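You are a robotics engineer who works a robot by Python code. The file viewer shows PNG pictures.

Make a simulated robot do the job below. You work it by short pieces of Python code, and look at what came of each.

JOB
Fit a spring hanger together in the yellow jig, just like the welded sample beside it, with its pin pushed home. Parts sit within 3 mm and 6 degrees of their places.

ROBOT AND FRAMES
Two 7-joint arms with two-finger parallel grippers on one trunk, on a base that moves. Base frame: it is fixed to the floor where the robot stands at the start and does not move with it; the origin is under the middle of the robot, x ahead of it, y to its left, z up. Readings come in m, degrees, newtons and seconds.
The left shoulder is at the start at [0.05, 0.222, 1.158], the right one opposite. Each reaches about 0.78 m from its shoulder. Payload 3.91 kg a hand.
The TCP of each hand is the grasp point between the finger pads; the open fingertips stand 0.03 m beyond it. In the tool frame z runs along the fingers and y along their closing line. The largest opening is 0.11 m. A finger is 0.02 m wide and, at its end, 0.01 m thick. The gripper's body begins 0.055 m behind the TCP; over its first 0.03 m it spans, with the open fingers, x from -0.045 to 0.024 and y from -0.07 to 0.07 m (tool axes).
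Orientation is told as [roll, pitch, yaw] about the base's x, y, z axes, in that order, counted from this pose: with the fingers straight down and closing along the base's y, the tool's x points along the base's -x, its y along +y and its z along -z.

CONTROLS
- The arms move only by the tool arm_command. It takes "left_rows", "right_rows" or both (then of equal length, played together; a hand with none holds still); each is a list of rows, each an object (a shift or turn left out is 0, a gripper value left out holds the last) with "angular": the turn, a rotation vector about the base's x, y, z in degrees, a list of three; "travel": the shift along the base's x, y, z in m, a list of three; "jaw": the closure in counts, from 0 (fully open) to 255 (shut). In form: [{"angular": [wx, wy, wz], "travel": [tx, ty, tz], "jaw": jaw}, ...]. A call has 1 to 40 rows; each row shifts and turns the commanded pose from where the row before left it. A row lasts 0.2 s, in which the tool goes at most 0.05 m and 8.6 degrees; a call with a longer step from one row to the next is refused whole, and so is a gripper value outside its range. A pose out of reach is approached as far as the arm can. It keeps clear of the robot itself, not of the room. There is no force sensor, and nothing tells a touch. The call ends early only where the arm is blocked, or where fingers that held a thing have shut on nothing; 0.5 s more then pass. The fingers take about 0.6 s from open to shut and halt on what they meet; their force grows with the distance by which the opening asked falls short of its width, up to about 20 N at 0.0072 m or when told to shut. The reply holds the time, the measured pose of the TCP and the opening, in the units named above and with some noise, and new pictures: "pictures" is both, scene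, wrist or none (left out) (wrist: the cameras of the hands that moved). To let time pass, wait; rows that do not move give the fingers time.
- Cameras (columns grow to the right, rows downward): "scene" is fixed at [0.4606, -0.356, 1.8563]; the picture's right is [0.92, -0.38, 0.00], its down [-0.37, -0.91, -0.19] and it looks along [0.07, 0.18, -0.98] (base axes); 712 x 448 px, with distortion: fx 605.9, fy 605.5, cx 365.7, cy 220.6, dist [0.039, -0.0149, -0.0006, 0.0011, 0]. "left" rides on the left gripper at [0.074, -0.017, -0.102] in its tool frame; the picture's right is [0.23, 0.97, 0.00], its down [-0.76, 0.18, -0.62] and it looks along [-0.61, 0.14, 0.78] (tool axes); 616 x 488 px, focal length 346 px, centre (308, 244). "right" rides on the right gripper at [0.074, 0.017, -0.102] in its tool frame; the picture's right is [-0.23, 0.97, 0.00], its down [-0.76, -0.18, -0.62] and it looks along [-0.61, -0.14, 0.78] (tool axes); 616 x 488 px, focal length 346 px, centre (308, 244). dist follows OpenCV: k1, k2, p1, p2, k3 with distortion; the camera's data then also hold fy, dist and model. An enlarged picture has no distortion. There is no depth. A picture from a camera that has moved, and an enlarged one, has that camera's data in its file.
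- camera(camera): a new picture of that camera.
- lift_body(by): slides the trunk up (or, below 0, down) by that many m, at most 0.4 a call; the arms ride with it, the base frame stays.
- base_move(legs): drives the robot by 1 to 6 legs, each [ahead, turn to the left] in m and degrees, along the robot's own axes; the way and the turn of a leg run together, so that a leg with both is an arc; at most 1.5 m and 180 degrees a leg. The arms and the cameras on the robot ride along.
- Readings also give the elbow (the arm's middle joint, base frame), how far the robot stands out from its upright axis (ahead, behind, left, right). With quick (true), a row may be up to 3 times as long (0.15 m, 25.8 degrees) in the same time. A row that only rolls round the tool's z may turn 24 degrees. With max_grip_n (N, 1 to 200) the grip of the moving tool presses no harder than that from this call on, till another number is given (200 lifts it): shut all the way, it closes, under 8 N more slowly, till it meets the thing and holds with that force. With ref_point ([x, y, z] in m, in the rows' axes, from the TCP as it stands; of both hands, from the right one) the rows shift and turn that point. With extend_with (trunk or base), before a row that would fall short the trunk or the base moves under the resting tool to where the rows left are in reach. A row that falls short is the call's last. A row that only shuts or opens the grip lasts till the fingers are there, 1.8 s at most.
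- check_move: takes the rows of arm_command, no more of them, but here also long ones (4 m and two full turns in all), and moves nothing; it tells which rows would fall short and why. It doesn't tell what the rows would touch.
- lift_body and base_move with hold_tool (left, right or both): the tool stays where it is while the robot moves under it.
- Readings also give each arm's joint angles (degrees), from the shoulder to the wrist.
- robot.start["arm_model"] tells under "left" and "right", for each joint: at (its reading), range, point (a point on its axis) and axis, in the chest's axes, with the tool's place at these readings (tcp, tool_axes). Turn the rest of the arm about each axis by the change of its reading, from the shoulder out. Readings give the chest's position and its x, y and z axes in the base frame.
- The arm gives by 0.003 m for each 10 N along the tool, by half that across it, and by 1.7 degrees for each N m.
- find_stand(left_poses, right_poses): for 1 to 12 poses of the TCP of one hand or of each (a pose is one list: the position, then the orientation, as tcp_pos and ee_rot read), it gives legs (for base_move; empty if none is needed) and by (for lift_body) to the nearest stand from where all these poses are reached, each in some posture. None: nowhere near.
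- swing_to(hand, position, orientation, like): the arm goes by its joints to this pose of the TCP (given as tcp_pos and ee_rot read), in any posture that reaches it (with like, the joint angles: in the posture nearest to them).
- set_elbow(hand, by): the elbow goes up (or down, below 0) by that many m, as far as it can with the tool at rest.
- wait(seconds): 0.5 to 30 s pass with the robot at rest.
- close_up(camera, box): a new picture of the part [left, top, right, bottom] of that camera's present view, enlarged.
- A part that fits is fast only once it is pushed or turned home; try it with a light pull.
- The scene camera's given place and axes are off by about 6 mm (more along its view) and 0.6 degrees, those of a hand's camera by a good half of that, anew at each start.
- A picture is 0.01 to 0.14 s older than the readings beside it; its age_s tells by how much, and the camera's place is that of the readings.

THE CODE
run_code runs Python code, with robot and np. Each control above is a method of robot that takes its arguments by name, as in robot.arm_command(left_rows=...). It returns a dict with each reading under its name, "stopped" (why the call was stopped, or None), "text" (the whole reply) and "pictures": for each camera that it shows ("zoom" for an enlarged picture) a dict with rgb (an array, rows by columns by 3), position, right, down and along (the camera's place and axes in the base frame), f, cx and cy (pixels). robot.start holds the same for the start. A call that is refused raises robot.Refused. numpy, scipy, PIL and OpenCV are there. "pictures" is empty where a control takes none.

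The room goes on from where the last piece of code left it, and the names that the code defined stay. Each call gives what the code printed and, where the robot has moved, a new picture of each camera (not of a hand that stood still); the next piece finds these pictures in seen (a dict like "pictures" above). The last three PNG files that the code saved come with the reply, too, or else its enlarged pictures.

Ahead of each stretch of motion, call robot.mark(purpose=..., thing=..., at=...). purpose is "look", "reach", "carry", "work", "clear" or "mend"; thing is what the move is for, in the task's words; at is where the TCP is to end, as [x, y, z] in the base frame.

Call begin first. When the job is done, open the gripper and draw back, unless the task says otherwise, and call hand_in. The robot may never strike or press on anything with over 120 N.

Request:
begin()

```text
The code runs in /workdir/runs/start0.
clock: 0.0
left_tcp_pos: [0.401, -0.0375, 1.1382]
left_ee_rot: [-0.1, -0.1, 0.0]
left_opening: 0.1103
left_joint angles: [115.9, 6.3, -90.1, 81.5, -64.8, 96.3, -103.3]
left_elbow: [0.3217, 0.2325, 1.2907]
right_tcp_pos: [0.3089, -0.3474, 1.2053]
right_ee_rot: [0.1, 0.1, 0.1]
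right_opening: 0.1102
right_joint angles: [-3.0, 116.1, 34.5, 108.9, -53.6, 107.3, -146.6]
right_elbow: [0.0748, -0.485, 1.2999]
trunk travel left (down, up): [-0.4, 0.082]
robot x, y, heading: [0.0006, 0.0018, -0.2]
stands out: [0.447, 0.293, 0.293, 0.557]
chest position: [0.0001, -0.0006, 1.1596]
chest axes: [[1.0, 0.0, 0.0], [0.0, 1.0, 0.0], [0.0, 0.0, 1.0]]
at 0 s; pictures: scene, right, left
```

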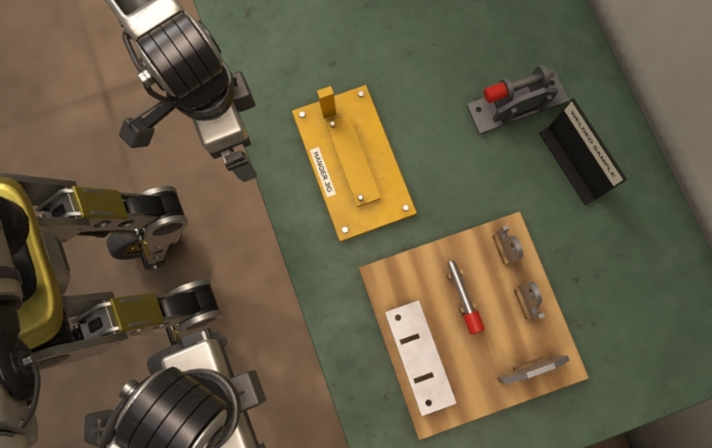

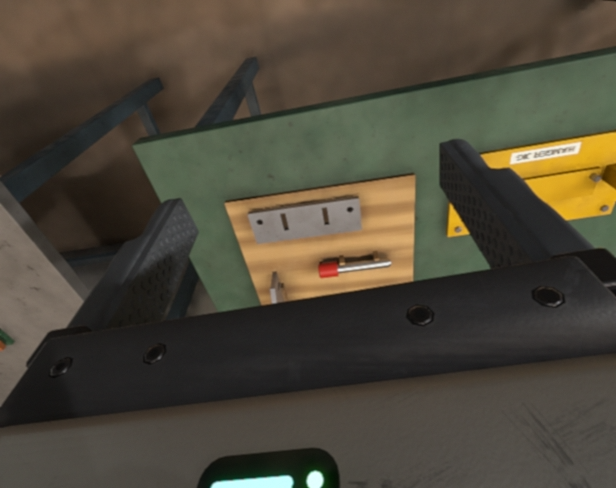

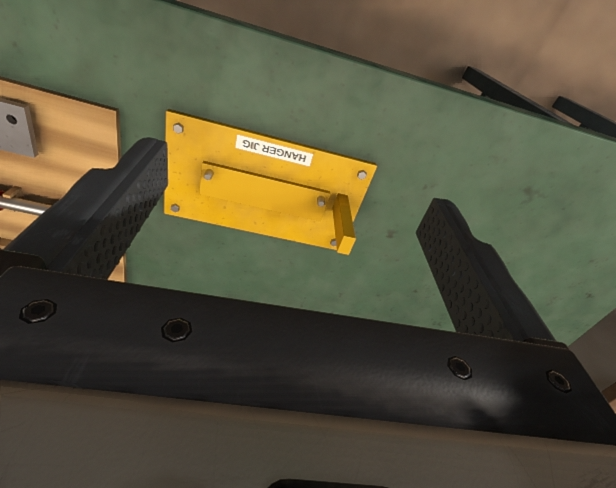

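```python
from PIL import Image
import cv2, json
print(robot.start.keys())
for k,v in robot.start['pictures'].items():
    print(k,{a:b for a,b in v.items() if a!='rgb'})
Z={}
def zoom(name,cam,box):
    r=robot.close_up(camera=cam,box=box)
    p=r['pictures']['zoom']
    Z[name]=p
    Image.fromarray(p['rgb']).save(name+'.png')
    print(name,p['rgb'].shape,{a:b for a,b in p.items() if a!='rgb'})
    return p
zoom('sample','scene',[455,50,585,145])
zoom('jig','scene',[275,75,435,250])
zoom('parts','scene',[430,205,600,400])
```

```text
dict_keys(['stopped', 'text', 'clock', 'left_tcp_pos', 'left_ee_rot', 'left_opening', 'left_joint angles', 'left_elbow', 'right_tcp_pos', 'right_ee_rot', 'right_opening', 'right_joint angles', 'right_elbow', 'trunk travel left (down, up)', 'robot x, y, heading', 'stands out', 'chest position', 'chest axes', 'pictures', 'arm_model'])
scene {'position': array([ 0.4606, -0.356 ,  1.8563]), 'right': array([ 0.9247, -0.3808,  0.    ]), 'down': array([-0.3737, -0.9075, -0.1918]), 'along': array([ 0.073 ,  0.1774, -0.9814]), 'f': 605.9, 'cx': 365.7, 'cy': 220.6, 'fy': 605.5, 'dist': array([ 0.039 , -0.0149, -0.0006,  0.0011,  0.    ]), 'model': 'radial', 'age_s': 0.02}
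right {'position': array([ 0.2351, -0.3297,  1.3071]), 'right': array([2.263e-01, 9.741e-01, 1.000e-04]), 'down': array([ 0.7621, -0.1772,  0.6228]), 'along': array([ 0.6066, -0.1409, -0.7824]), 'f': 345.9, 'cx': 308.0, 'cy': 244.0, 'age_s': 0.048}
left {'position': array([ 0.3289, -0.0557,  1.2405]), 'right': array([-2.275e-01,  9.737e-01,  8.000e-04]), 'down': array([0.7622, 0.1776, 0.6225]), 'along': array([ 0.6061,  0.1422, -0.7826]), 'f': 345.9, 'cx': 308.0, 'cy': 244.0, 'age_s': 0.039}
sample (449, 712, 3) {'position': array([ 0.4606, -0.356 ,  1.8563]), 'right': array([ 0.9247, -0.3808,  0.    ]), 'down': array([-0.3737, -0.9075, -0.1918]), 'along': array([ 0.073 ,  0.1774, -0.9814]), 'f': 2868.2, 'cx': -370.0, 'cy': 804.5, 'age_s': 0.02}
jig (449, 712, 3) {'position': array([ 0.4606, -0.356 ,  1.8563]), 'right': array([ 0.9247, -0.3808,  0.    ]), 'down': array([-0.3737, -0.9075, -0.1918]), 'along': array([ 0.073 ,  0.1774, -0.9814]), 'f': 1557.1, 'cx': 383.5, 'cy': 373.3, 'age_s': 0.02}
parts (449, 712, 3) {'position': array([ 0.4606, -0.356 ,  1.8563]), 'right': array([ 0.9247, -0.3808,  0.    ]), 'down': array([-0.3737, -0.9075, -0.1918]), 'along': array([ 0.073 ,  0.1774, -0.9814]), 'f': 1399.1, 'cx': 13.4, 'cy': 35.8, 'age_s': 0.02}
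at 0 s; pictures: sample.png, jig.png, parts.png
```

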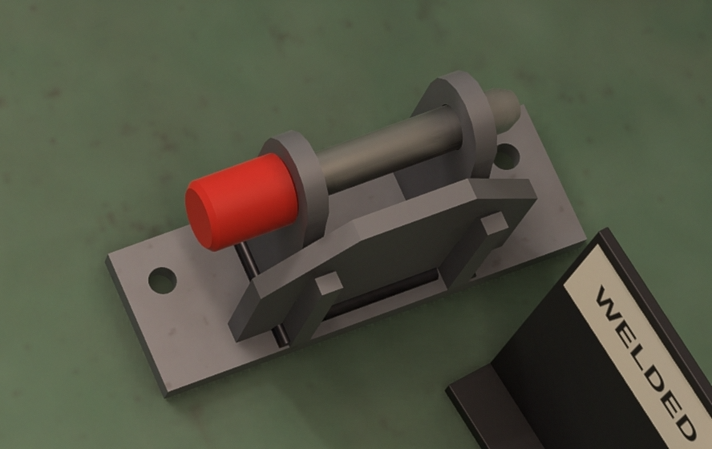

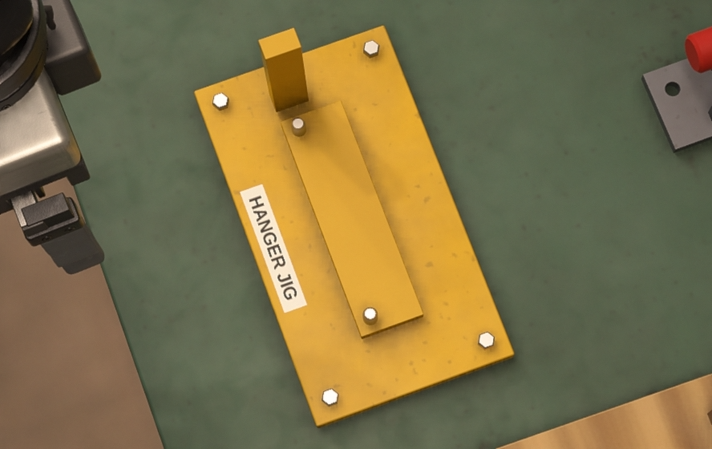

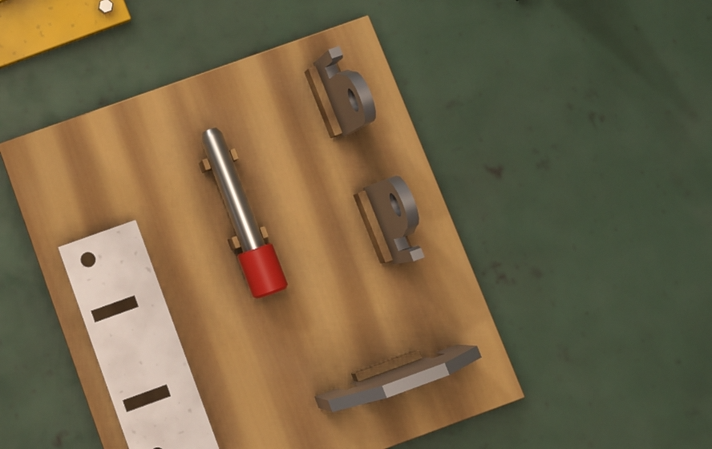

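```python
zoom('ch1','scene',[478,215,548,275])
zoom('ch2','scene',[495,270,565,330])
zoom('cross','scene',[485,340,585,400])
```

```text
ch1 (449, 712, 3) {'position': array([ 0.4606, -0.356 ,  1.8563]), 'right': array([ 0.9247, -0.3808,  0.    ]), 'down': array([-0.3737, -0.9075, -0.1918]), 'along': array([ 0.073 ,  0.1774, -0.9814]), 'f': 4543.6, 'cx': -744.8, 'cy': 41.7, 'age_s': 0.02}
ch2 (449, 712, 3) {'position': array([ 0.4606, -0.356 ,  1.8563]), 'right': array([ 0.9247, -0.3808,  0.    ]), 'down': array([-0.3737, -0.9075, -0.1918]), 'along': array([ 0.073 ,  0.1774, -0.9814]), 'f': 4537.3, 'cx': -868.8, 'cy': -368.8, 'age_s': 0.02}
cross (449, 712, 3) {'position': array([ 0.4606, -0.356 ,  1.8563]), 'right': array([ 0.9247, -0.3808,  0.    ]), 'down': array([-0.3737, -0.9075, -0.1918]), 'along': array([ 0.073 ,  0.1774, -0.9814]), 'f': 4356.3, 'cx': -853.5, 'cy': -845.0, 'age_s': 0.02}
at 0 s; pictures: ch1.png, ch2.png, cross.png
```

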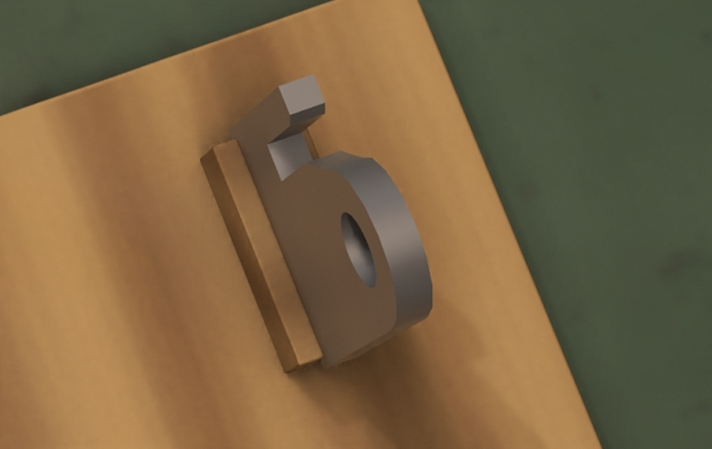

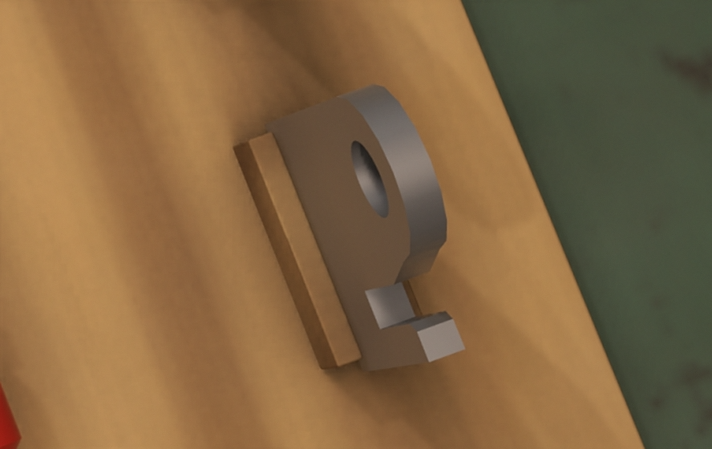

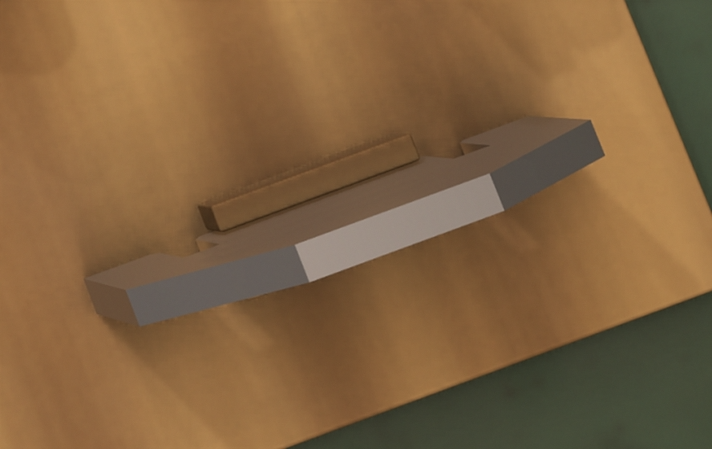

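```python
zoom('base','scene',[360,295,480,425])
zoom('pin','scene',[420,250,510,340])
zoom('jigL','left',[150,95,390,270])
```

```text
base (449, 712, 3) {'position': array([ 0.4606, -0.356 ,  1.8563]), 'right': array([ 0.9247, -0.3808,  0.    ]), 'down': array([-0.3737, -0.9075, -0.1918]), 'along': array([ 0.073 ,  0.1774, -0.9814]), 'f': 2100.8, 'cx': 168.2, 'cy': -257.7, 'age_s': 0.02}
pin (449, 712, 3) {'position': array([ 0.4606, -0.356 ,  1.8563]), 'right': array([ 0.9247, -0.3808,  0.    ]), 'down': array([-0.3737, -0.9075, -0.1918]), 'along': array([ 0.073 ,  0.1774, -0.9814]), 'f': 3024.9, 'cx': -138.3, 'cy': -146.5, 'age_s': 0.02}
jigL (488, 616, 3) {'position': array([ 0.3289, -0.0557,  1.2405]), 'right': array([-2.275e-01,  9.737e-01,  8.000e-04]), 'down': array([0.7622, 0.1776, 0.6225]), 'along': array([ 0.6061,  0.1422, -0.7826]), 'f': 887.9, 'cx': 405.5, 'cy': 401.9, 'age_s': 0.039}
at 0 s; pictures: base.png, pin.png, jigL.png
```

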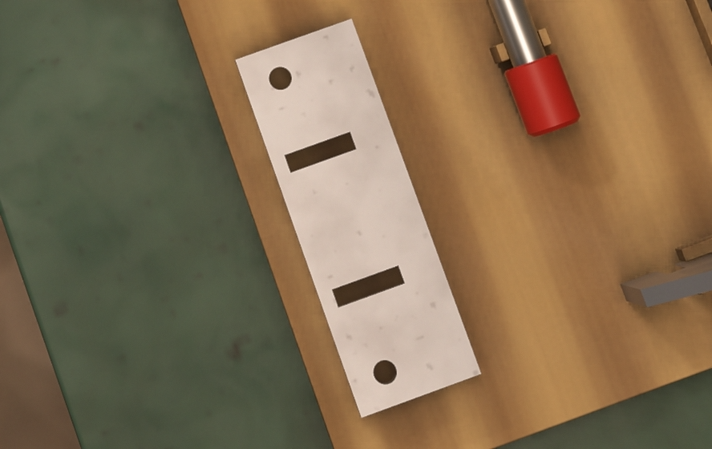

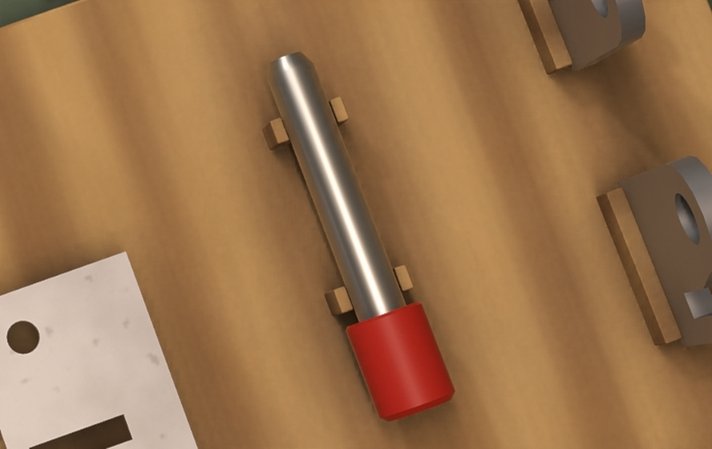

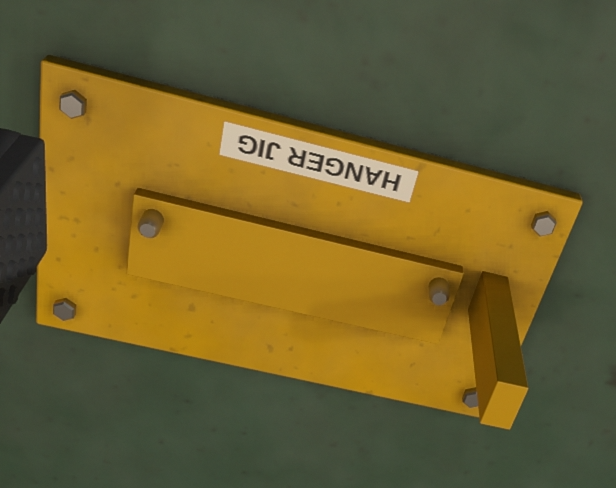

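```python
zoom('partsR','right',[220,160,430,310])
zoom('post','scene',[295,75,375,145])
zoom('jig2','scene',[325,170,425,245])
```

```text
partsR (488, 616, 3) {'position': array([ 0.2351, -0.3297,  1.3071]), 'right': array([2.263e-01, 9.741e-01, 1.000e-04]), 'down': array([ 0.7621, -0.1772,  0.6228]), 'along': array([ 0.6066, -0.1409, -0.7824]), 'f': 1014.7, 'cx': 258.1, 'cy': 270.4, 'age_s': 0.048}
post (449, 712, 3) {'position': array([ 0.4606, -0.356 ,  1.8563]), 'right': array([ 0.9247, -0.3808,  0.    ]), 'down': array([-0.3737, -0.9075, -0.1918]), 'along': array([ 0.073 ,  0.1774, -0.9814]), 'f': 3898.3, 'cx': 553.3, 'cy': 934.8, 'age_s': 0.02}
jig2 (449, 712, 3) {'position': array([ 0.4606, -0.356 ,  1.8563]), 'right': array([ 0.9247, -0.3808,  0.    ]), 'down': array([-0.3737, -0.9075, -0.1918]), 'along': array([ 0.073 ,  0.1774, -0.9814]), 'f': 3625.9, 'cx': 300.5, 'cy': 302.8, 'age_s': 0.02}
at 0 s; pictures: partsR.png, post.png, jig2.png
```

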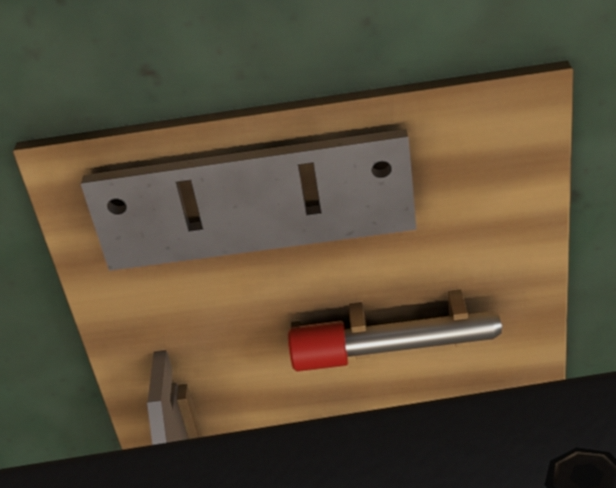

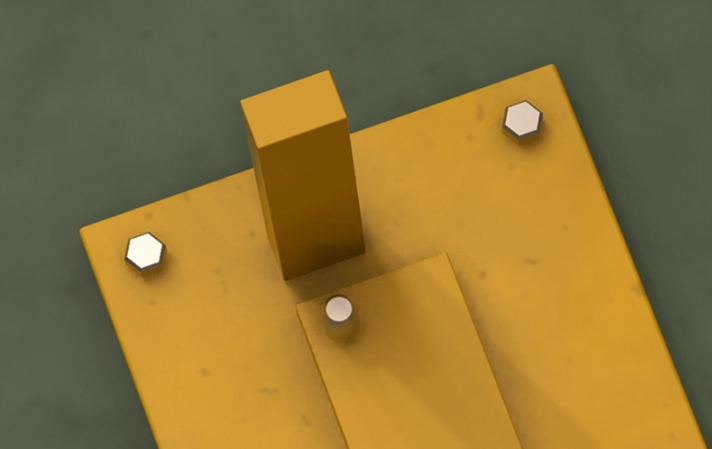

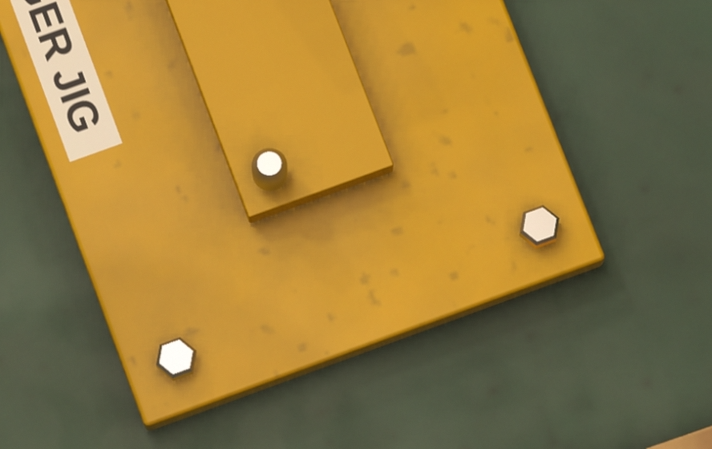

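```python
zoom('s1','scene',[462,72,532,138])
zoom('s2','scene',[505,58,575,124])
zoom('all','scene',[280,50,640,448])
print(robot.start['arm_model'])
```

```text
s1 (449, 712, 3) {'position': array([ 0.4606, -0.356 ,  1.8563]), 'right': array([ 0.9247, -0.3808,  0.    ]), 'down': array([-0.3737, -0.9075, -0.1918]), 'along': array([ 0.073 ,  0.1774, -0.9814]), 'f': 4131.0, 'cx': -535.1, 'cy': 1009.6, 'age_s': 0.02}
s2 (449, 712, 3) {'position': array([ 0.4606, -0.356 ,  1.8563]), 'right': array([ 0.9247, -0.3808,  0.    ]), 'down': array([-0.3737, -0.9075, -0.1918]), 'along': array([ 0.073 ,  0.1774, -0.9814]), 'f': 4136.2, 'cx': -826.2, 'cy': 1104.2, 'age_s': 0.02}
all (449, 712, 3) {'position': array([ 0.4606, -0.356 ,  1.8563]), 'right': array([ 0.9247, -0.3808,  0.    ]), 'down': array([-0.3737, -0.9075, -0.1918]), 'along': array([ 0.073 ,  0.1774, -0.9814]), 'f': 686.1, 'cx': 300.1, 'cy': 192.4, 'age_s': 0.02}
{'left': {'at': [115.93, 6.33, -90.11, 81.55, -64.82, 96.29, -103.35], 'range': [[-66.0, 170.0], [-23.0, 147.0], [-147.0, 147.0], [2.0, 144.0], [-164.0, 164.0], [-115.0, 115.0], [-172.0, 172.0]], 'point': [[0.05, 0.1578, 0.0], [0.05, 0.2222, 0.0], [0.1298, 0.2321, 0.0388], [0.318, 0.2352, 0.1302], [0.3566, 0.1512, 0.1488], [0.4017, -0.0382, 0.1703], [0.4017, -0.0382, 0.1153]], 'axis': [[0.0, -1.0, 0.0], [-0.4372, 0.0, 0.8994], [-0.8939, -0.1102, -0.4345], [0.437, 0.002, -0.8995], [-0.2303, 0.9669, -0.1098], [0.9728, 0.2317, 0.0], [-0.0001, 0.0002, 1.0]], 'slides': [False, False, False, False, False, False, False], 'tcp': [0.4018, -0.0382, -0.0197], 'tool_axes': [[-1.0, -0.0009, -0.0001], [-0.0009, 1.0, -0.0002], [0.0001, -0.0002, -1.0]]}, 'right': {'at': [-2.95, 116.14, 34.45, 108.92, -53.58, 107.27, -146.59], 'range': [[-66.0, 170.0], [-23.0, 147.0], [-147.0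, 147.0], [2.0, 144.0], [-164.0, 164.0], [-115.0, 115.0], [-172.0, 172.0]], 'point': [[0.05, -0.1578, 0.0], [0.05, -0.2222, 0.0], [0.052, -0.3024, 0.0393], [0.0737, -0.4844, 0.1402], [0.1531, -0.4512, 0.1789], [0.309, -0.348, 0.2371], [0.309, -0.348, 0.1821]], 'axis': [[0.0, -1.0, 0.0], [-0.9987, 0.0, 0.0515], [0.0227, -0.8977, 0.44], [-0.5269, 0.3633, 0.7684], [0.7964, 0.5269, 0.297], [-0.5518, 0.834, 0.0001], [0.0, 0.0001, -1.0]], 'slides': [False, False, False, False, False, False, False], 'tcp': [0.309, -0.348, 0.0471], 'tool_axes': [[-1.0, -0.0014, 0.0], [-0.0014, 1.0, 0.0001], [0.0, 0.0001, -1.0]]}}
at 0 s; pictures: s1.png, s2.png, all.png
```

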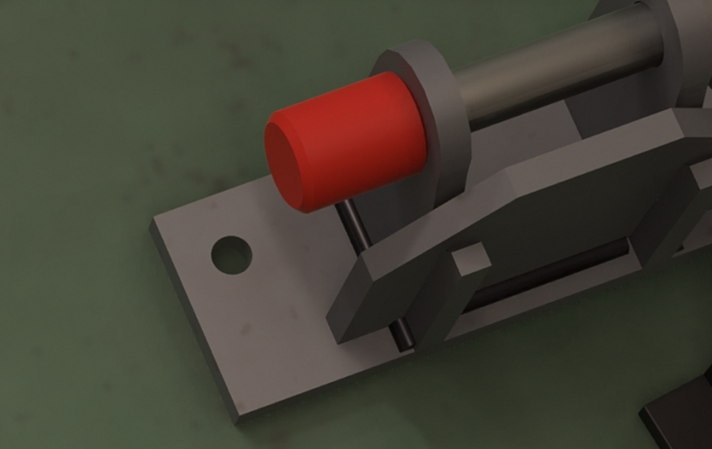

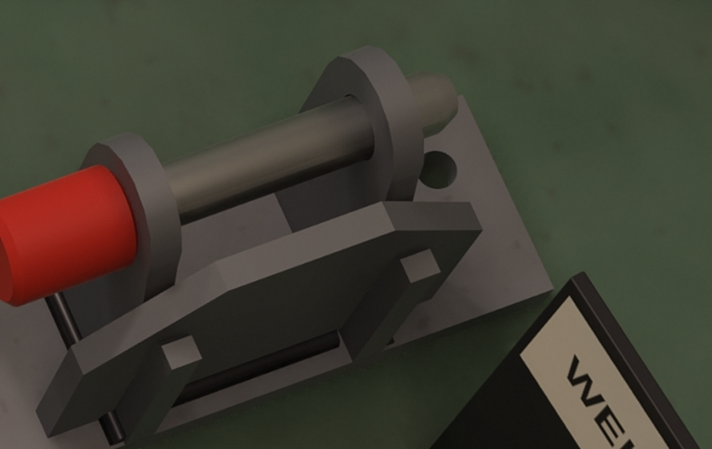

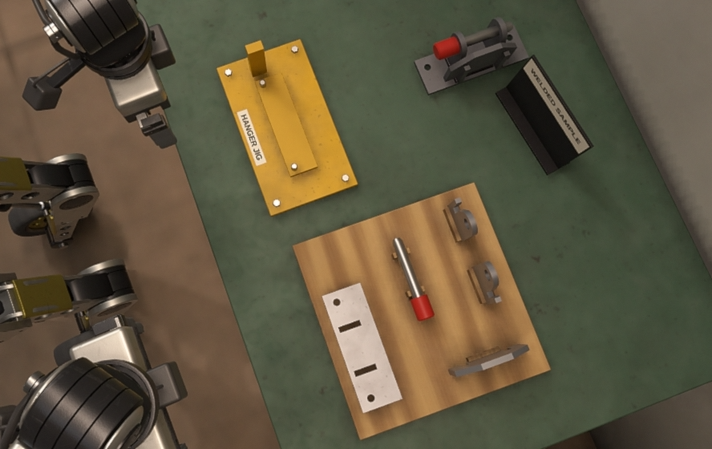

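```python
np.set_printoptions(precision=4,suppress=True,linewidth=150)
def ray(p,u,v):
    d=p['along']+p['right']*(u-p['cx'])/p['f']+p['down']*(v-p['cy'])/p.get('fy',p['f'])
    return np.array(p['position']),d/np.linalg.norm(d)
def tri(obs):
    A=np.zeros((3,3));b=np.zeros(3);rs=[]
    for p,u,v in obs:
        if isinstance(p,str): p=Z[p]
        o,d=ray(p,u,v);M=np.eye(3)-np.outer(d,d);A+=M;b+=M@o;rs.append((o,M))
    x=np.linalg.solve(A,b)
    return x,[round(float(np.linalg.norm(M@(x-o)))*1000,1) for o,M in rs]
def onz(p,u,v,z):
    if isinstance(p,str): p=Z[p]
    o,d=ray(p,u,v);return o+d*(z-o[2])/d[2]
def proj(p,X):
    if isinstance(p,str): p=Z[p]
    d=np.array(X)-p['position'];z=d@p['along']
    return np.stack([p['cx']+p['f']*(d@p['right'])/z,p['cy']+p.get('fy',p['f'])*(d@p['down'])/z],-1)
T={'A':[('jig',195,92),('jigL',582,200)],'C':[('jig',514,352),('jigL',37,323)],'D':[('jig',317,425),('jigL',42,61)],
'bA':[('post',145,250),('jigL',544,224)],'bD':[('jig2',176,356),('jigL',72,105)],'bC':[('jig2',540,224),('jigL',63,310)],
'peg1':[('post',339,309),('jigL',440,298)],'peg2':[('jig2',269,163),('jigL',148,230)],
'p1':[('post',241,101),('jigL',528,388)],'p2':[('post',329,70),('jigL',511,429)],'p3':[('post',347,118),('jigL',480,423)],'p4':[('post',259,148),('jigL',497,381)],
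'ped1':[('jig2',250,216),('jigL',134,194)],'ped2':[('jig2',392,166),('jigL',128,274)],'ped3':[('post',297,305),('jigL',463,272)],
'b1':[('base',236,60),('partsR',408,137)],'b2':[('base',351,19),('partsR',415,229)],'b3':[('base',481,373),('partsR',109,269)],'b4':[('base',362,417),('partsR',83,183)],
'h1':[('base',280,78),('partsR',381,169)],'h2':[('base',385,372),('partsR',117,206)],
'board1':[('all',293,245),('partsR',572,68)],'board2':[('all',360,438),('partsR',15,151)],
'pintip':[('pin',288,56),('partsR',501,326)]}
for k,v in T.items(): print(k,*tri(v))
```

```text
A [0.4925 0.0643 0.8451] [6.2, 6.2]
C [ 0.6241 -0.1896  0.845 ] [4.2, 4.2]
D [ 0.4853 -0.1853  0.8395] [3.8, 3.8]
bA [0.5064 0.0499 0.85  ] [5.7, 5.7]
bD [ 0.5003 -0.1712  0.8443] [3.9, 3.9]
bC [ 0.6101 -0.1752  0.8484] [4.3, 4.3]
peg1 [0.5482 0.0083 0.8662] [5.9, 5.9]
peg2 [ 0.5447 -0.1321  0.8627] [4.8, 4.8]
p1 [0.5381 0.041  0.9426] [5.9, 5.9]
p2 [0.5615 0.0407 0.9423] [6.2, 6.2]
p3 [0.5612 0.0268 0.9423] [5.9, 5.9]
p4 [0.538  0.0278 0.9418] [5.7, 5.7]
ped1 [ 0.5348 -0.1418  0.8494] [4.5, 4.5]
ped2 [ 0.5779 -0.1432  0.8514] [5.4, 5.4]
ped3 [0.5391 0.0184 0.8526] [5.7, 5.7]
b1 [ 0.5056 -0.3227  0.8739] [6.2, 6.2]
b2 [ 0.5624 -0.3262  0.8739] [5.6, 5.6]
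b3 [ 0.5563 -0.4952  0.8656] [5.7, 5.7]
b4 [ 0.4992 -0.4917  0.8641] [6.5, 6.5]
h1 [ 0.5215 -0.3383  0.8731] [5.9, 5.9]
h2 [ 0.5162 -0.4778  0.8661] [6.0, 6.0]
board1 [ 0.4944 -0.2388  0.8603] [5.6, 5.6]
board2 [ 0.482  -0.5247  0.8472] [5.3, 5.3]
pintip [ 0.6352 -0.2885  0.881 ] [5.8, 5.8]
at 0 s; pictures: none, as the robot has not moved
```

```python
print('ch1',onz('ch1',405,240,0.92),'ch2',onz('ch2',410,170,0.92),'cross',onz('cross',400,228,0.91),'pinhead',onz('pin',400,362,0.88))
S=robot.start['pictures']['scene']
for z in (0.4,0.6): print('knee',onz(S,219,305,z),onz(S,186,225,z))
print('edge',onz(S,258,180,0.83),onz(S,345,440,0.83),'trunk',onz(S,60,280,1.0))
poses=[[0.53,-0.41,0.88,0,0,-90],[0.557,-0.062,0.87,0,0,-90],[0.72,-0.30,0.91,0,0,-90],[0.72,-0.37,0.91,0,0,-90],[0.68,-0.49,0.90,0,0,180],[0.68,-0.49,1.0,0,0,180],[0.55,-0.03,0.92,0,0,180],[0.55,-0.09,0.92,0,0,0]]
r=robot.find_stand(right_poses=poses);print(r['text'])
for i in range(3):
    r=robot.camera(camera='right');print(r['text'],{a:b for a,b in r['pictures']['right'].items() if a!='rgb'})
```

```text
ch1 [ 0.7356 -0.3168  0.92  ] ch2 [ 0.7303 -0.3911  0.92  ] cross [ 0.6879 -0.4992  0.91  ] pinhead [ 0.6289 -0.3973  0.88  ]
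knee [ 0.1674 -0.1493  0.4   ] [0.1584 0.0645 0.4   ]
knee [ 0.2077 -0.1777  0.6   ] [0.1999 0.0067 0.6   ]
edge [ 0.3903 -0.0318  0.83  ] [ 0.3688 -0.4912  0.83  ] trunk [ 0.0923 -0.1159  1.    ]
legs: [[0.0, -18.4], [0.2372, 0.0], [0.0, 18.4]]
by: 0.0
taken {'position': array([ 0.2351, -0.3297,  1.3071]), 'right': array([0.2263, 0.9741, 0.0001]), 'down': array([ 0.7621, -0.1772,  0.6228]), 'along': array([ 0.6066, -0.1409, -0.7824]), 'f': 345.9, 'cx': 308.0, 'cy': 244.0, 'age_s': 0.048}
taken {'position': array([ 0.2351, -0.3297,  1.3071]), 'right': array([0.2263, 0.9741, 0.0001]), 'down': array([ 0.7621, -0.1772,  0.6228]), 'along': array([ 0.6066, -0.1409, -0.7824]), 'f': 345.9, 'cx': 308.0, 'cy': 244.0, 'age_s': 0.048}
taken {'position': array([ 0.2351, -0.3297,  1.3071]), 'right': array([0.2263, 0.9741, 0.0001]), 'down': array([ 0.7621, -0.1772,  0.6228]), 'along': array([ 0.6066, -0.1409, -0.7824]), 'f': 345.9, 'cx': 308.0, 'cy': 244.0, 'age_s': 0.048}
at 0 s; pictures: scene
```

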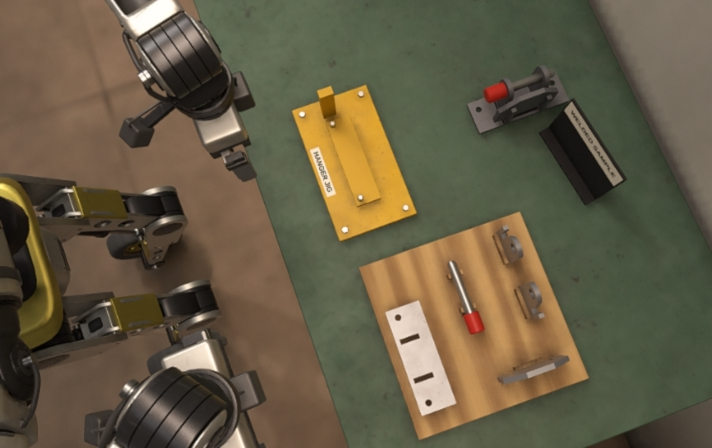

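```python
from scipy.spatial.transform import Rotation as Rot
from scipy.optimize import least_squares
AM=robot.start['arm_model']
R0=np.diag([-1.,1,-1])
def Rtool(rpy): return Rot.from_euler('xyz',rpy,degrees=True).as_matrix()@R0
def fk(h,q):
    m=AM[h];R=np.eye(3);t=np.zeros(3);pts=[]
    for i in range(7):
        a=np.array(m['axis'][i]);a/=np.linalg.norm(a);p=np.array(m['point'][i])
        pts.append(R@p+t)
        Ri=Rot.from_rotvec(a*np.radians(q[i]-m['at'][i])).as_matrix()
        t=R@(p-Ri@p)+t;R=R@Ri
    return R@np.array(m['tcp'])+t,R@np.array(m['tool_axes']).T,pts
def ik(h,pos,Rt,q0,chest):
    m=AM[h];lo,hi=np.array(m['range']).T
    def f(q):
        p,R,_=fk(h,q)
        return np.r_[(p+chest-pos)*1000,Rot.from_matrix(R@Rt.T).as_rotvec()*300,(q-q0)*0.01]
    s=least_squares(f,np.clip(q0,lo+3.1,hi-3.1),bounds=(lo+3,hi-3))
    return s.x,np.linalg.norm(s.fun[:6])
seq=[('base',[0.53,-0.41,0.88],-90),('jig',[0.557,-0.062,0.87],-90),('ch1',[0.735,-0.317,0.91],-90),('up',[0.735,-0.317,0.98],-90),('mid',[0.64,-0.17,0.98],-135),('j1',[0.55,-0.03,0.92],-180),
('mid',[0.64,-0.2,0.98],-135),('ch2',[0.73,-0.39,0.91],-90),('mid',[0.64,-0.2,0.98],-45),('j2',[0.55,-0.095,0.92],0),('cross0',[0.688,-0.5,0.9],0),('j3',[0.575,-0.06,0.92],-90),('cross180',[0.688,-0.5,0.9],-180),('pin',[0.63,-0.4,0.89],-90),('pinj',[0.548,-0.11,0.92],-90)]
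for dx in (0.2,0.22):
    q=np.array(AM['right']['at']);ch=np.array([dx,0,1.1596]);print(dx)
    for n,p,y in seq:
        q,e=ik('right',np.array(p),Rtool([0,0,y]),q,ch);print(n,q.round(0),round(e,1),(fk('right',q)[2][3]+ch).round(2))
```

```text
0.2
base [-33.  95.  12. 115. -95.  69. -62.] 0.0 [ 0.28 -0.52  1.18]
jig [-63. 144.  47. 126. -87.  49.  -8.] 88.9 [ 0.48 -0.39  1.26]
ch1 [-63. 144.  30.  78. -54.  55. -71.] 18.4 [ 0.48 -0.39  1.26]
up [-60. 144.  37.  73. -55.  68. -72.] 0.0 [ 0.47 -0.39  1.27]
mid [-61. 144.  54. 104. -70.  68.  11.] 0.0 [ 0.47 -0.38  1.27]
j1 [-63. 144.  57. 127. -82.  56.  83.] 90.3 [ 0.48 -0.38  1.26]
mid [-63. 138.  56. 104. -74.  72.   9.] 0.0 [ 0.46 -0.41  1.25]
ch2 [-63. 144.  20.  69. -42.  55. -86.] 6.9 [ 0.48 -0.39  1.25]
mid [-54. 144.  43. 104. -65.  62. -85.] 0.0 [ 0.46 -0.39  1.3 ]
j2 [-63. 144.  53. 126. -83.  58. -99.] 40.3 [ 0.48 -0.38  1.26]
cross0 [ -63.  121.   34.   77.  -72.   61. -169.] 40.8 [ 0.4  -0.47  1.22]
j3 [-63. 144.  55. 123. -81.  57. -12.] 72.0 [ 0.48 -0.38  1.26]
cross180 [-63. 137.   9.  62. -33.  55. -16.] 0.0 [ 0.45 -0.42  1.24]
pin [-51. 131.  13.  94. -61.  47. -74.] 0.0 [ 0.42 -0.45  1.27]
pinj [-63. 144.  52. 125. -84.  58. -10.] 28.7 [ 0.48 -0.38  1.26]
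0.22
base [ -27.   79.   15.  119. -105.   84.  -65.] 0.0 [ 0.26 -0.52  1.1 ]
jig [  44.   23.  -61.  116. -127.  112.  -15.] 0.0 [ 0.47 -0.32  0.96]
ch1 [  57.   43.  -48.   79. -117.  102.  -66.] 0.0 [ 0.47 -0.42  1.05]
up [  65.   43.  -46.   80. -114.  111.  -65.] 0.0 [ 0.48 -0.42  1.08]
mid [  65.   39.  -56.  109. -104.  112.   16.] 0.0 [ 0.49 -0.4   1.07]
j1 [  57.   18.  -67.  116. -115.  112.   87.] 0.0 [ 0.52 -0.3   1.01]
mid [  65.   44.  -56.  109. -102.  110.   13.] 0.0 [ 0.48 -0.42  1.07]
ch2 [  65.   53.  -61.   73. -107.   94.  -74.] 0.0 [ 0.45 -0.45  1.09]
mid [ 70.  47. -63. 109. -99. 106. -77.] 0.0 [ 0.48 -0.43  1.09]
j2 [  65.   35.  -74.  124. -107.  102.  -95.] 0.0 [ 0.5  -0.38  1.06]
cross0 [  89.   69. -102.   77.  -90.   76. -169.] 27.3 [ 0.4  -0.49  1.15]
j3 [ 86.  28. -96. 115. -96.  84.  -3.] 0.0 [ 0.54 -0.35  1.14]
cross180 [ 83.  67. -94.  68. -89.  79.   2.] 0.0 [ 0.4  -0.49  1.14]
pin [ 83.  74. -96.  99. -94.  77. -64.] 0.0 [ 0.37 -0.5   1.15]
pinj [ 84.  39. -95. 125. -98.  86.  -3.] 0.0 [ 0.51 -0.4   1.13]
at 0 s; pictures: none, as the robot has not moved
```

```python
def chk(seq,dx,dz=0,p0=None,y0=0):
    p=np.array(robot.start['right_tcp_pos'])+[dx,0,dz];y=y0;rows=[]
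    for n,P,Y in seq:
        rows.append({'travel':list(map(float,np.array(P)-p)),'angular':[0,0,float(Y-y)]});p=np.array(P);y=Y
    return robot.check_move(right_rows=rows)['text']
sA=[('',[0.53,-0.41,0.95],-90),('base',[0.53,-0.41,0.88],-90),('jig',[0.557,-0.062,0.92],-90),('jig',[0.557,-0.062,0.87],-90),('up',[0.735,-0.317,0.98],-90),('ch1',[0.735,-0.317,0.91],-90),('j1',[0.55,-0.03,0.97],-180),('j1',[0.55,-0.03,0.91],-180),
('ch2',[0.73,-0.39,0.91],-90),('j2',[0.55,-0.095,0.97],0),('j2',[0.55,-0.095,0.91],0),('cross0',[0.688,-0.5,0.9],0),('j3',[0.575,-0.06,0.98],-90),('pin',[0.63,-0.4,0.89],-90),('pinj',[0.548,-0.11,0.92],-90)]
for dx in (0.17,0.2,0.22):
    for dz in (0,0.05):
        try: print(dx,dz,chk(sA,dx,dz))
        except robot.Refused as e: print(e)
```

```text
0.17 0 right hand would fall short: row 3, 4, 5, 6, 7, 8, 9, 10, 11, 12, 13, 14, 15 (row 3: joint 1, 2 at its end (1 is at the shoulder); short by 0.077 m and 0.0 degrees; the last pose is in reach with the trunk moved by 0.05 m; with extend_with the robot looks for a place from which the rows are in reach)
0.17 0.05 right hand would fall short: row 3, 4, 5, 6, 7, 8, 9, 10, 11, 12, 13, 14, 15 (row 3: joint 1, 2 at its end (1 is at the shoulder); short by 0.118 m and 0.0 degrees; another posture of the arm reaches the last pose; with extend_with the robot looks for a place from which the rows are in reach)
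0.2 0 right hand would fall short: row 3, 5, 6, 7, 8, 9, 10, 11, 12, 13, 14, 15 (row 3: the arm would meet the other arm; short by 0.041 m and 0.0 degrees; another posture of the arm reaches the last pose; with extend_with the robot looks for a place from which the rows are in reach)
0.2 0.05 right hand would fall short: row 7, 8, 9, 10, 11, 12, 13, 14 (row 7: the arm would meet the other arm; short by 0.126 m and 33.0 degrees; another posture of the arm reaches the last pose; with extend_with the robot looks for a place from which the rows are in reach)
0.22 0 right hand would fall short: row 5, 6, 7, 8, 9, 10, 12, 13, 14 (row 5: the arm would meet the other arm; short by 0.276 m and 0.0 degrees; another posture of the arm reaches the last pose; with extend_with the robot looks for a place from which the rows are in reach)
0.22 0.05 right hand would fall short: row 7, 8, 9, 12, 13, 14 (row 7: the arm would meet the other arm; short by 0.126 m and 33.0 degrees; another posture of the arm reaches the last pose; with extend_with the robot looks for a place from which the rows are in reach)
at 0 s; pictures: scene
```

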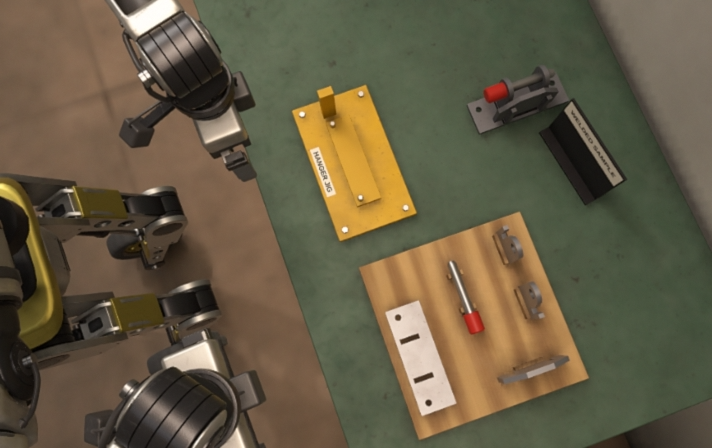

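```python
def zq(name,cam,box):
    p=robot.close_up(camera=cam,box=[int(round(b)) for b in box])['pictures']['zoom'];Z[name]=p;return p
def save(name,img=None):
    Image.fromarray(Z[name]['rgb'] if img is None else img).save(name+'.png')
# keep sharp tiles of the start views for later calibration
def tiles(tag,cam,box,k=4):
    W,H=(712,448) if cam=='scene' else (616,488)
    w,h=W/k,H/k;out=[]
    nx=max(1,int(np.ceil((box[2]-box[0]-8)/(w-8))));ny=max(1,int(np.ceil((box[3]-box[1]-8)/(h-8))))
    for i,x in enumerate(np.linspace(box[0],max(box[0],box[2]-w),nx)):
        for j,y in enumerate(np.linspace(box[1],max(box[1],box[3]-h),ny)):
            out.append(robot.close_up(camera=cam,box=[int(x),int(y),min(W,int(x+w)),min(H,int(y+h))])['pictures']['zoom'])
    f0,cx0,cy0=(605.9,365.7,220.6) if cam=='scene' else (345.9,308,244)
    f=f0*k;cx=(cx0-box[0])*k;cy=(cy0-box[1])*k;sz=(int((box[2]-box[0])*k),int((box[3]-box[1])*k))
    acc=np.zeros((sz[1],sz[0],3),np.float32);wt=np.zeros((sz[1],sz[0]),np.float32)
    for p in out:
        s=f/p['f'];M=np.array([[s,0,cx-s*p['cx']],[0,s,cy-s*p['cy']]])
        m=np.zeros(p['rgb'].shape[:2],np.float32);m[2:-2,2:-2]=1
        m=np.minimum(cv2.distanceTransform(m.astype(np.uint8),cv2.DIST_L2,3),30)
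        mw=cv2.warpAffine(m,M,sz);acc+=cv2.warpAffine(p['rgb'].astype(np.float32),M,sz,flags=cv2.INTER_CUBIC)*mw[...,None];wt+=mw
    P={a:out[0][a] for a in('position','right','down','along')};P.update(f=f,cx=cx,cy=cy,cam=cam,rgb=np.clip(acc/np.maximum(wt,1e-6)[...,None],0,255).astype(np.uint8))
    Z[tag]=P;return P
tiles('S0','scene',[280,55,640,445],5);tiles('L0','left',[0,70,390,270],4);tiles('R0','right',[215,125,616,310],4)
robot.mark(purpose='reach',thing='base plate',at=[0.53,-0.41,0.88])
r=robot.base_move(legs=[[0.2,0]]);print(r['text'])
save('S0')
```

```text
clock: 1.9
left_tcp_pos: [0.6074, -0.0368, 1.1385]
left_ee_rot: [-0.1, -0.1, 0.1]
left_opening: 0.1103
left_joint angles: [115.9, 6.3, -90.1, 81.6, -64.8, 96.3, -103.3]
left_elbow: [0.5221, 0.2371, 1.2893]
right_tcp_pos: [0.516, -0.3476, 1.2061]
right_ee_rot: [0.1, 0.1, 0.2]
right_opening: 0.1102
right_joint angles: [-3.0, 116.1, 34.5, 108.9, -53.6, 107.3, -146.6]
right_elbow: [0.2843, -0.4833, 1.2987]
trunk travel left (down, up): [-0.4, 0.082]
robot x, y, heading: [0.2076, -0.003, 0.2]
stands out: [0.447, 0.293, 0.293, 0.557]
chest position: [0.2068, -0.0008, 1.158]
chest axes: [[1.0, 0.0017, -0.0004], [-0.0017, 1.0, 0.0], [0.0004, 0.0, 1.0]]
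at 2 s; pictures: scene, right, left, S0.png
```

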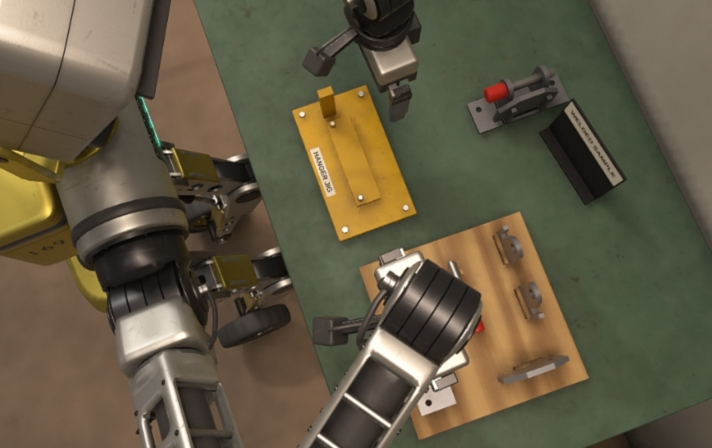

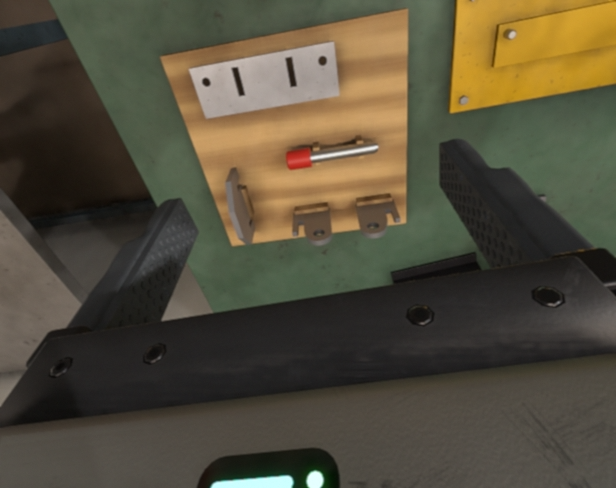

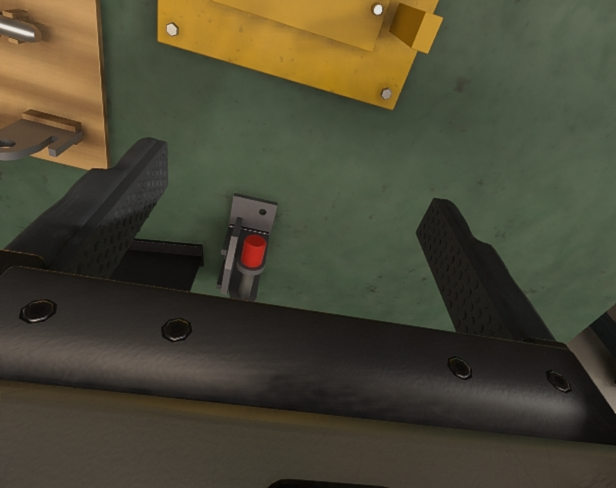

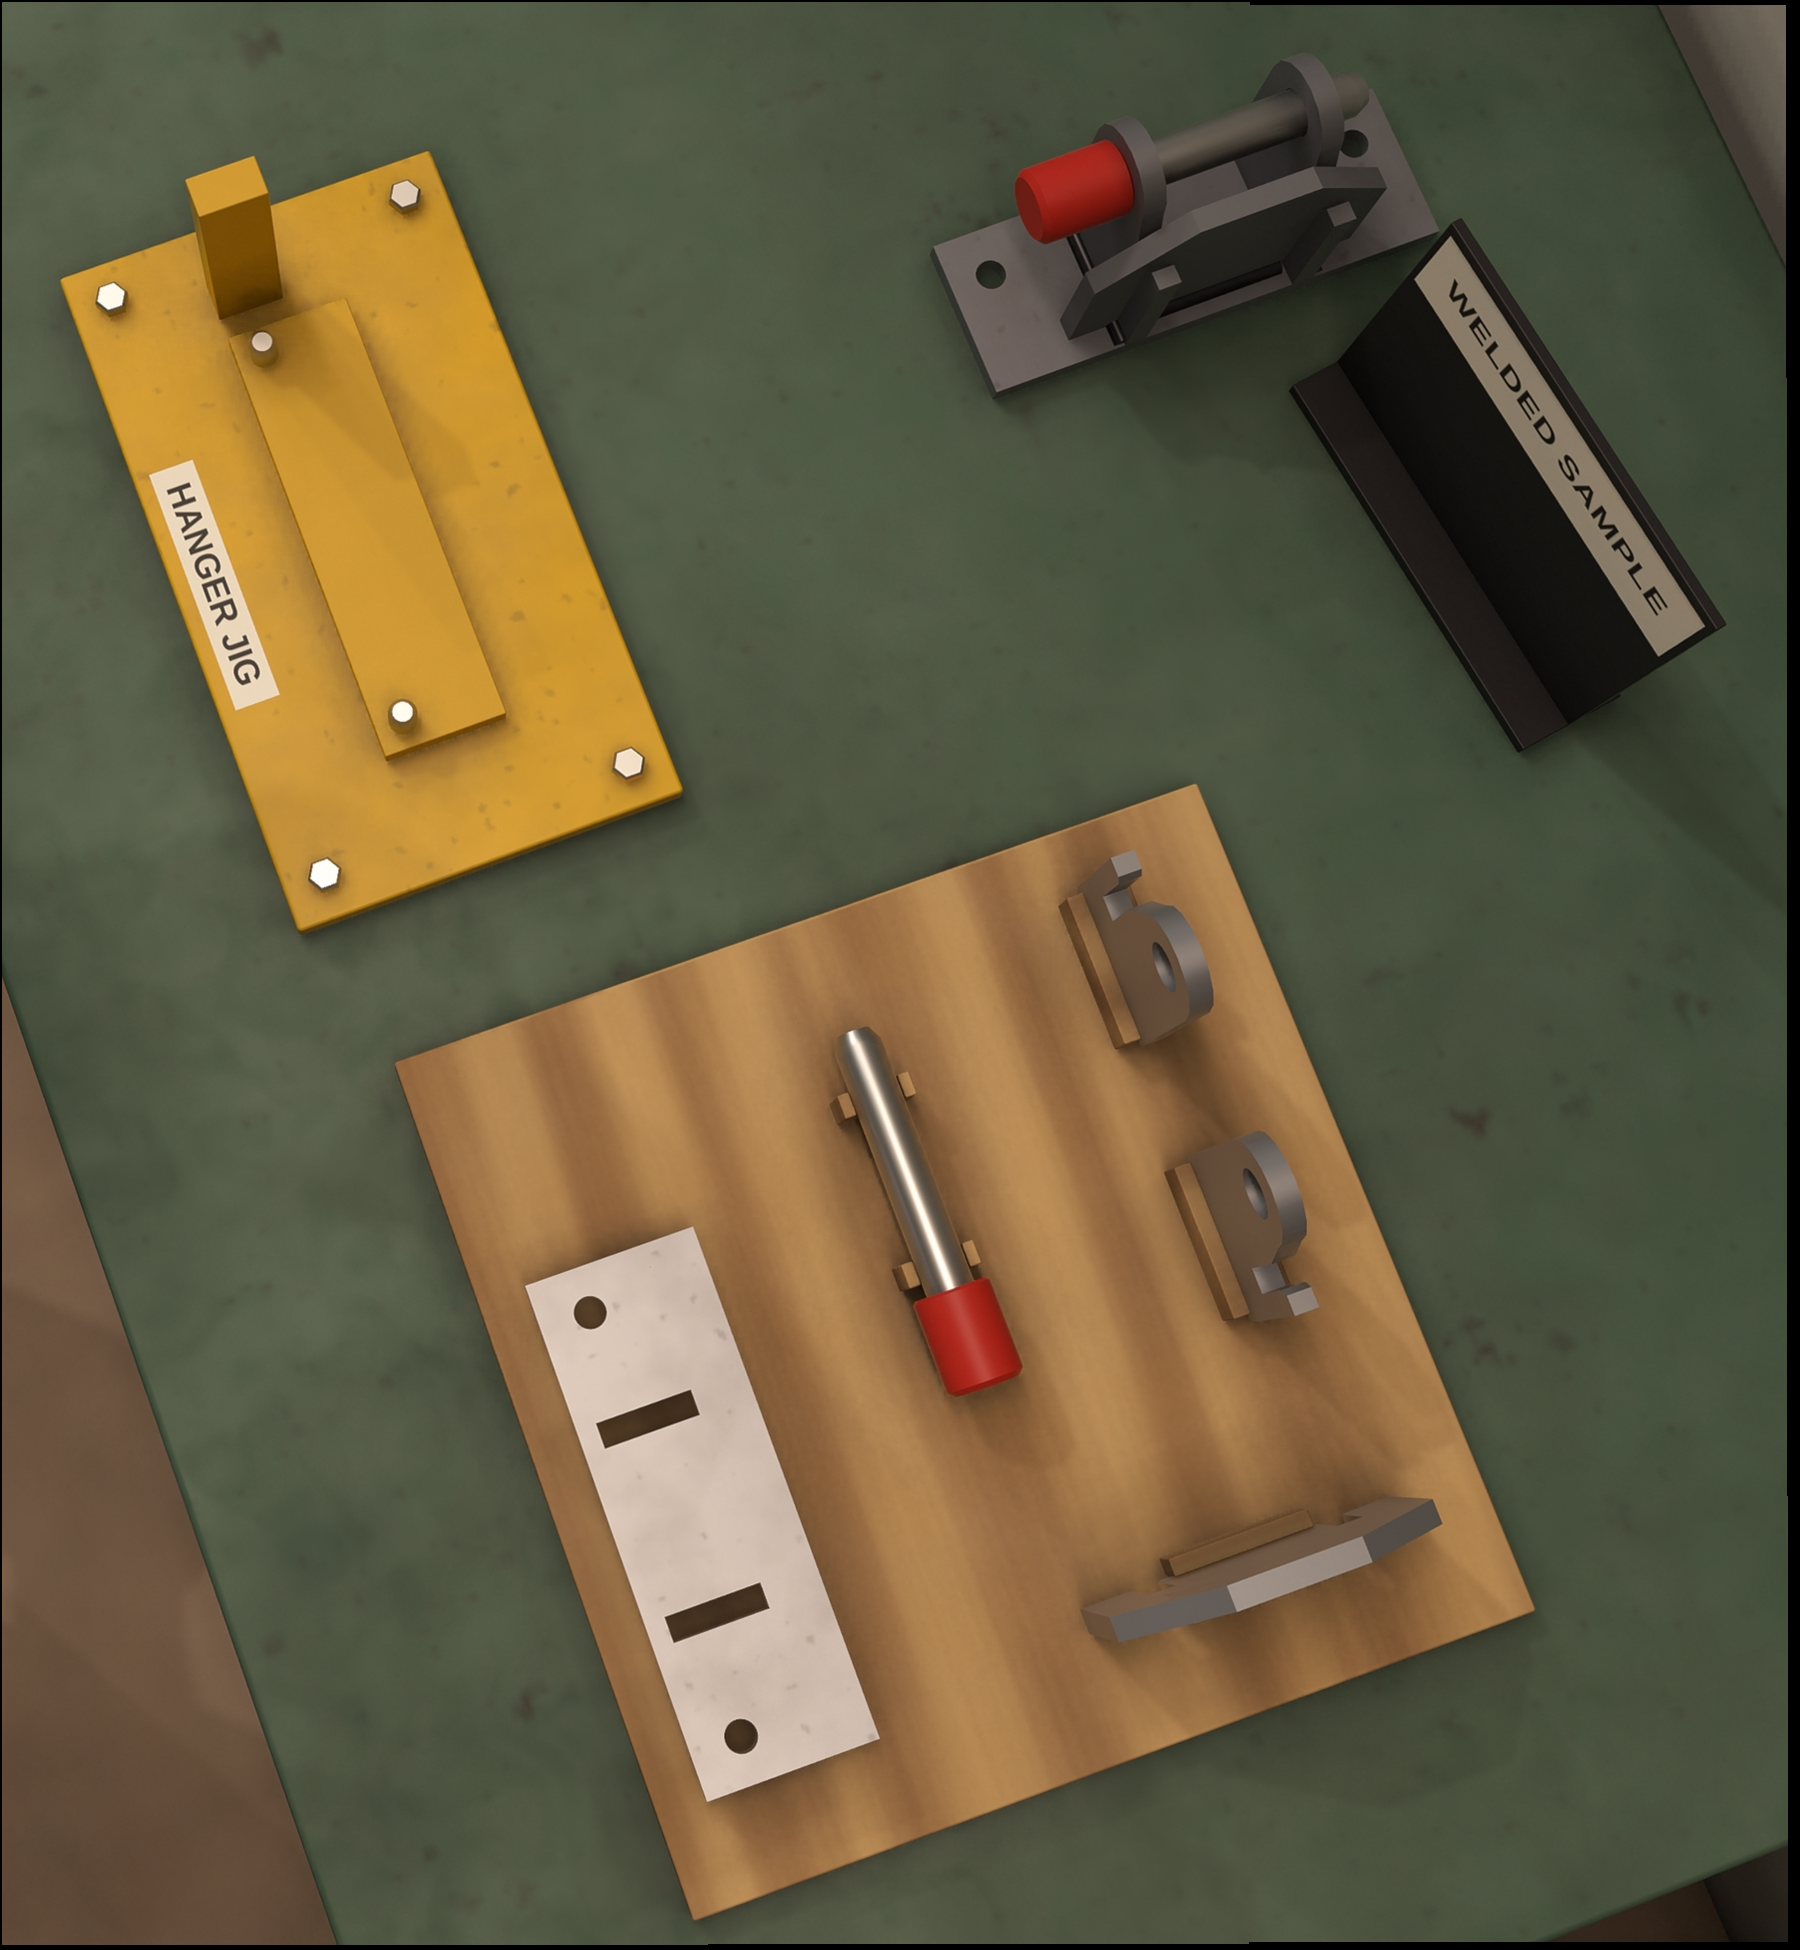

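```python
last=r
tiles('R1','right',[150,0,616,255],4);tiles('L1','left',[0,0,450,305],4)
save('R1');save('L1')
zq('chR1','right',[280,180,410,260]);save('chR1')
for k in('R1','L1'):print({a:b for a,b in Z[k].items() if a!='rgb'})
```

```text
{'position': array([ 0.4417, -0.3304,  1.3069]), 'right': array([ 0.2247,  0.9745, -0.0008]), 'down': array([ 0.7614, -0.1752,  0.6241]), 'along': array([ 0.608 , -0.1408, -0.7813]), 'f': 1383.6, 'cx': 632, 'cy': 976, 'cam': 'right'}
{'position': array([ 0.5338, -0.0551,  1.2402]), 'right': array([-0.2297,  0.9733,  0.0016]), 'down': array([0.7609, 0.1786, 0.6238]), 'along': array([ 0.6068,  0.1445, -0.7816]), 'f': 1383.6, 'cx': 1232, 'cy': 976, 'cam': 'left'}
at 2 s; pictures: R1.png, L1.png, chR1.png
```

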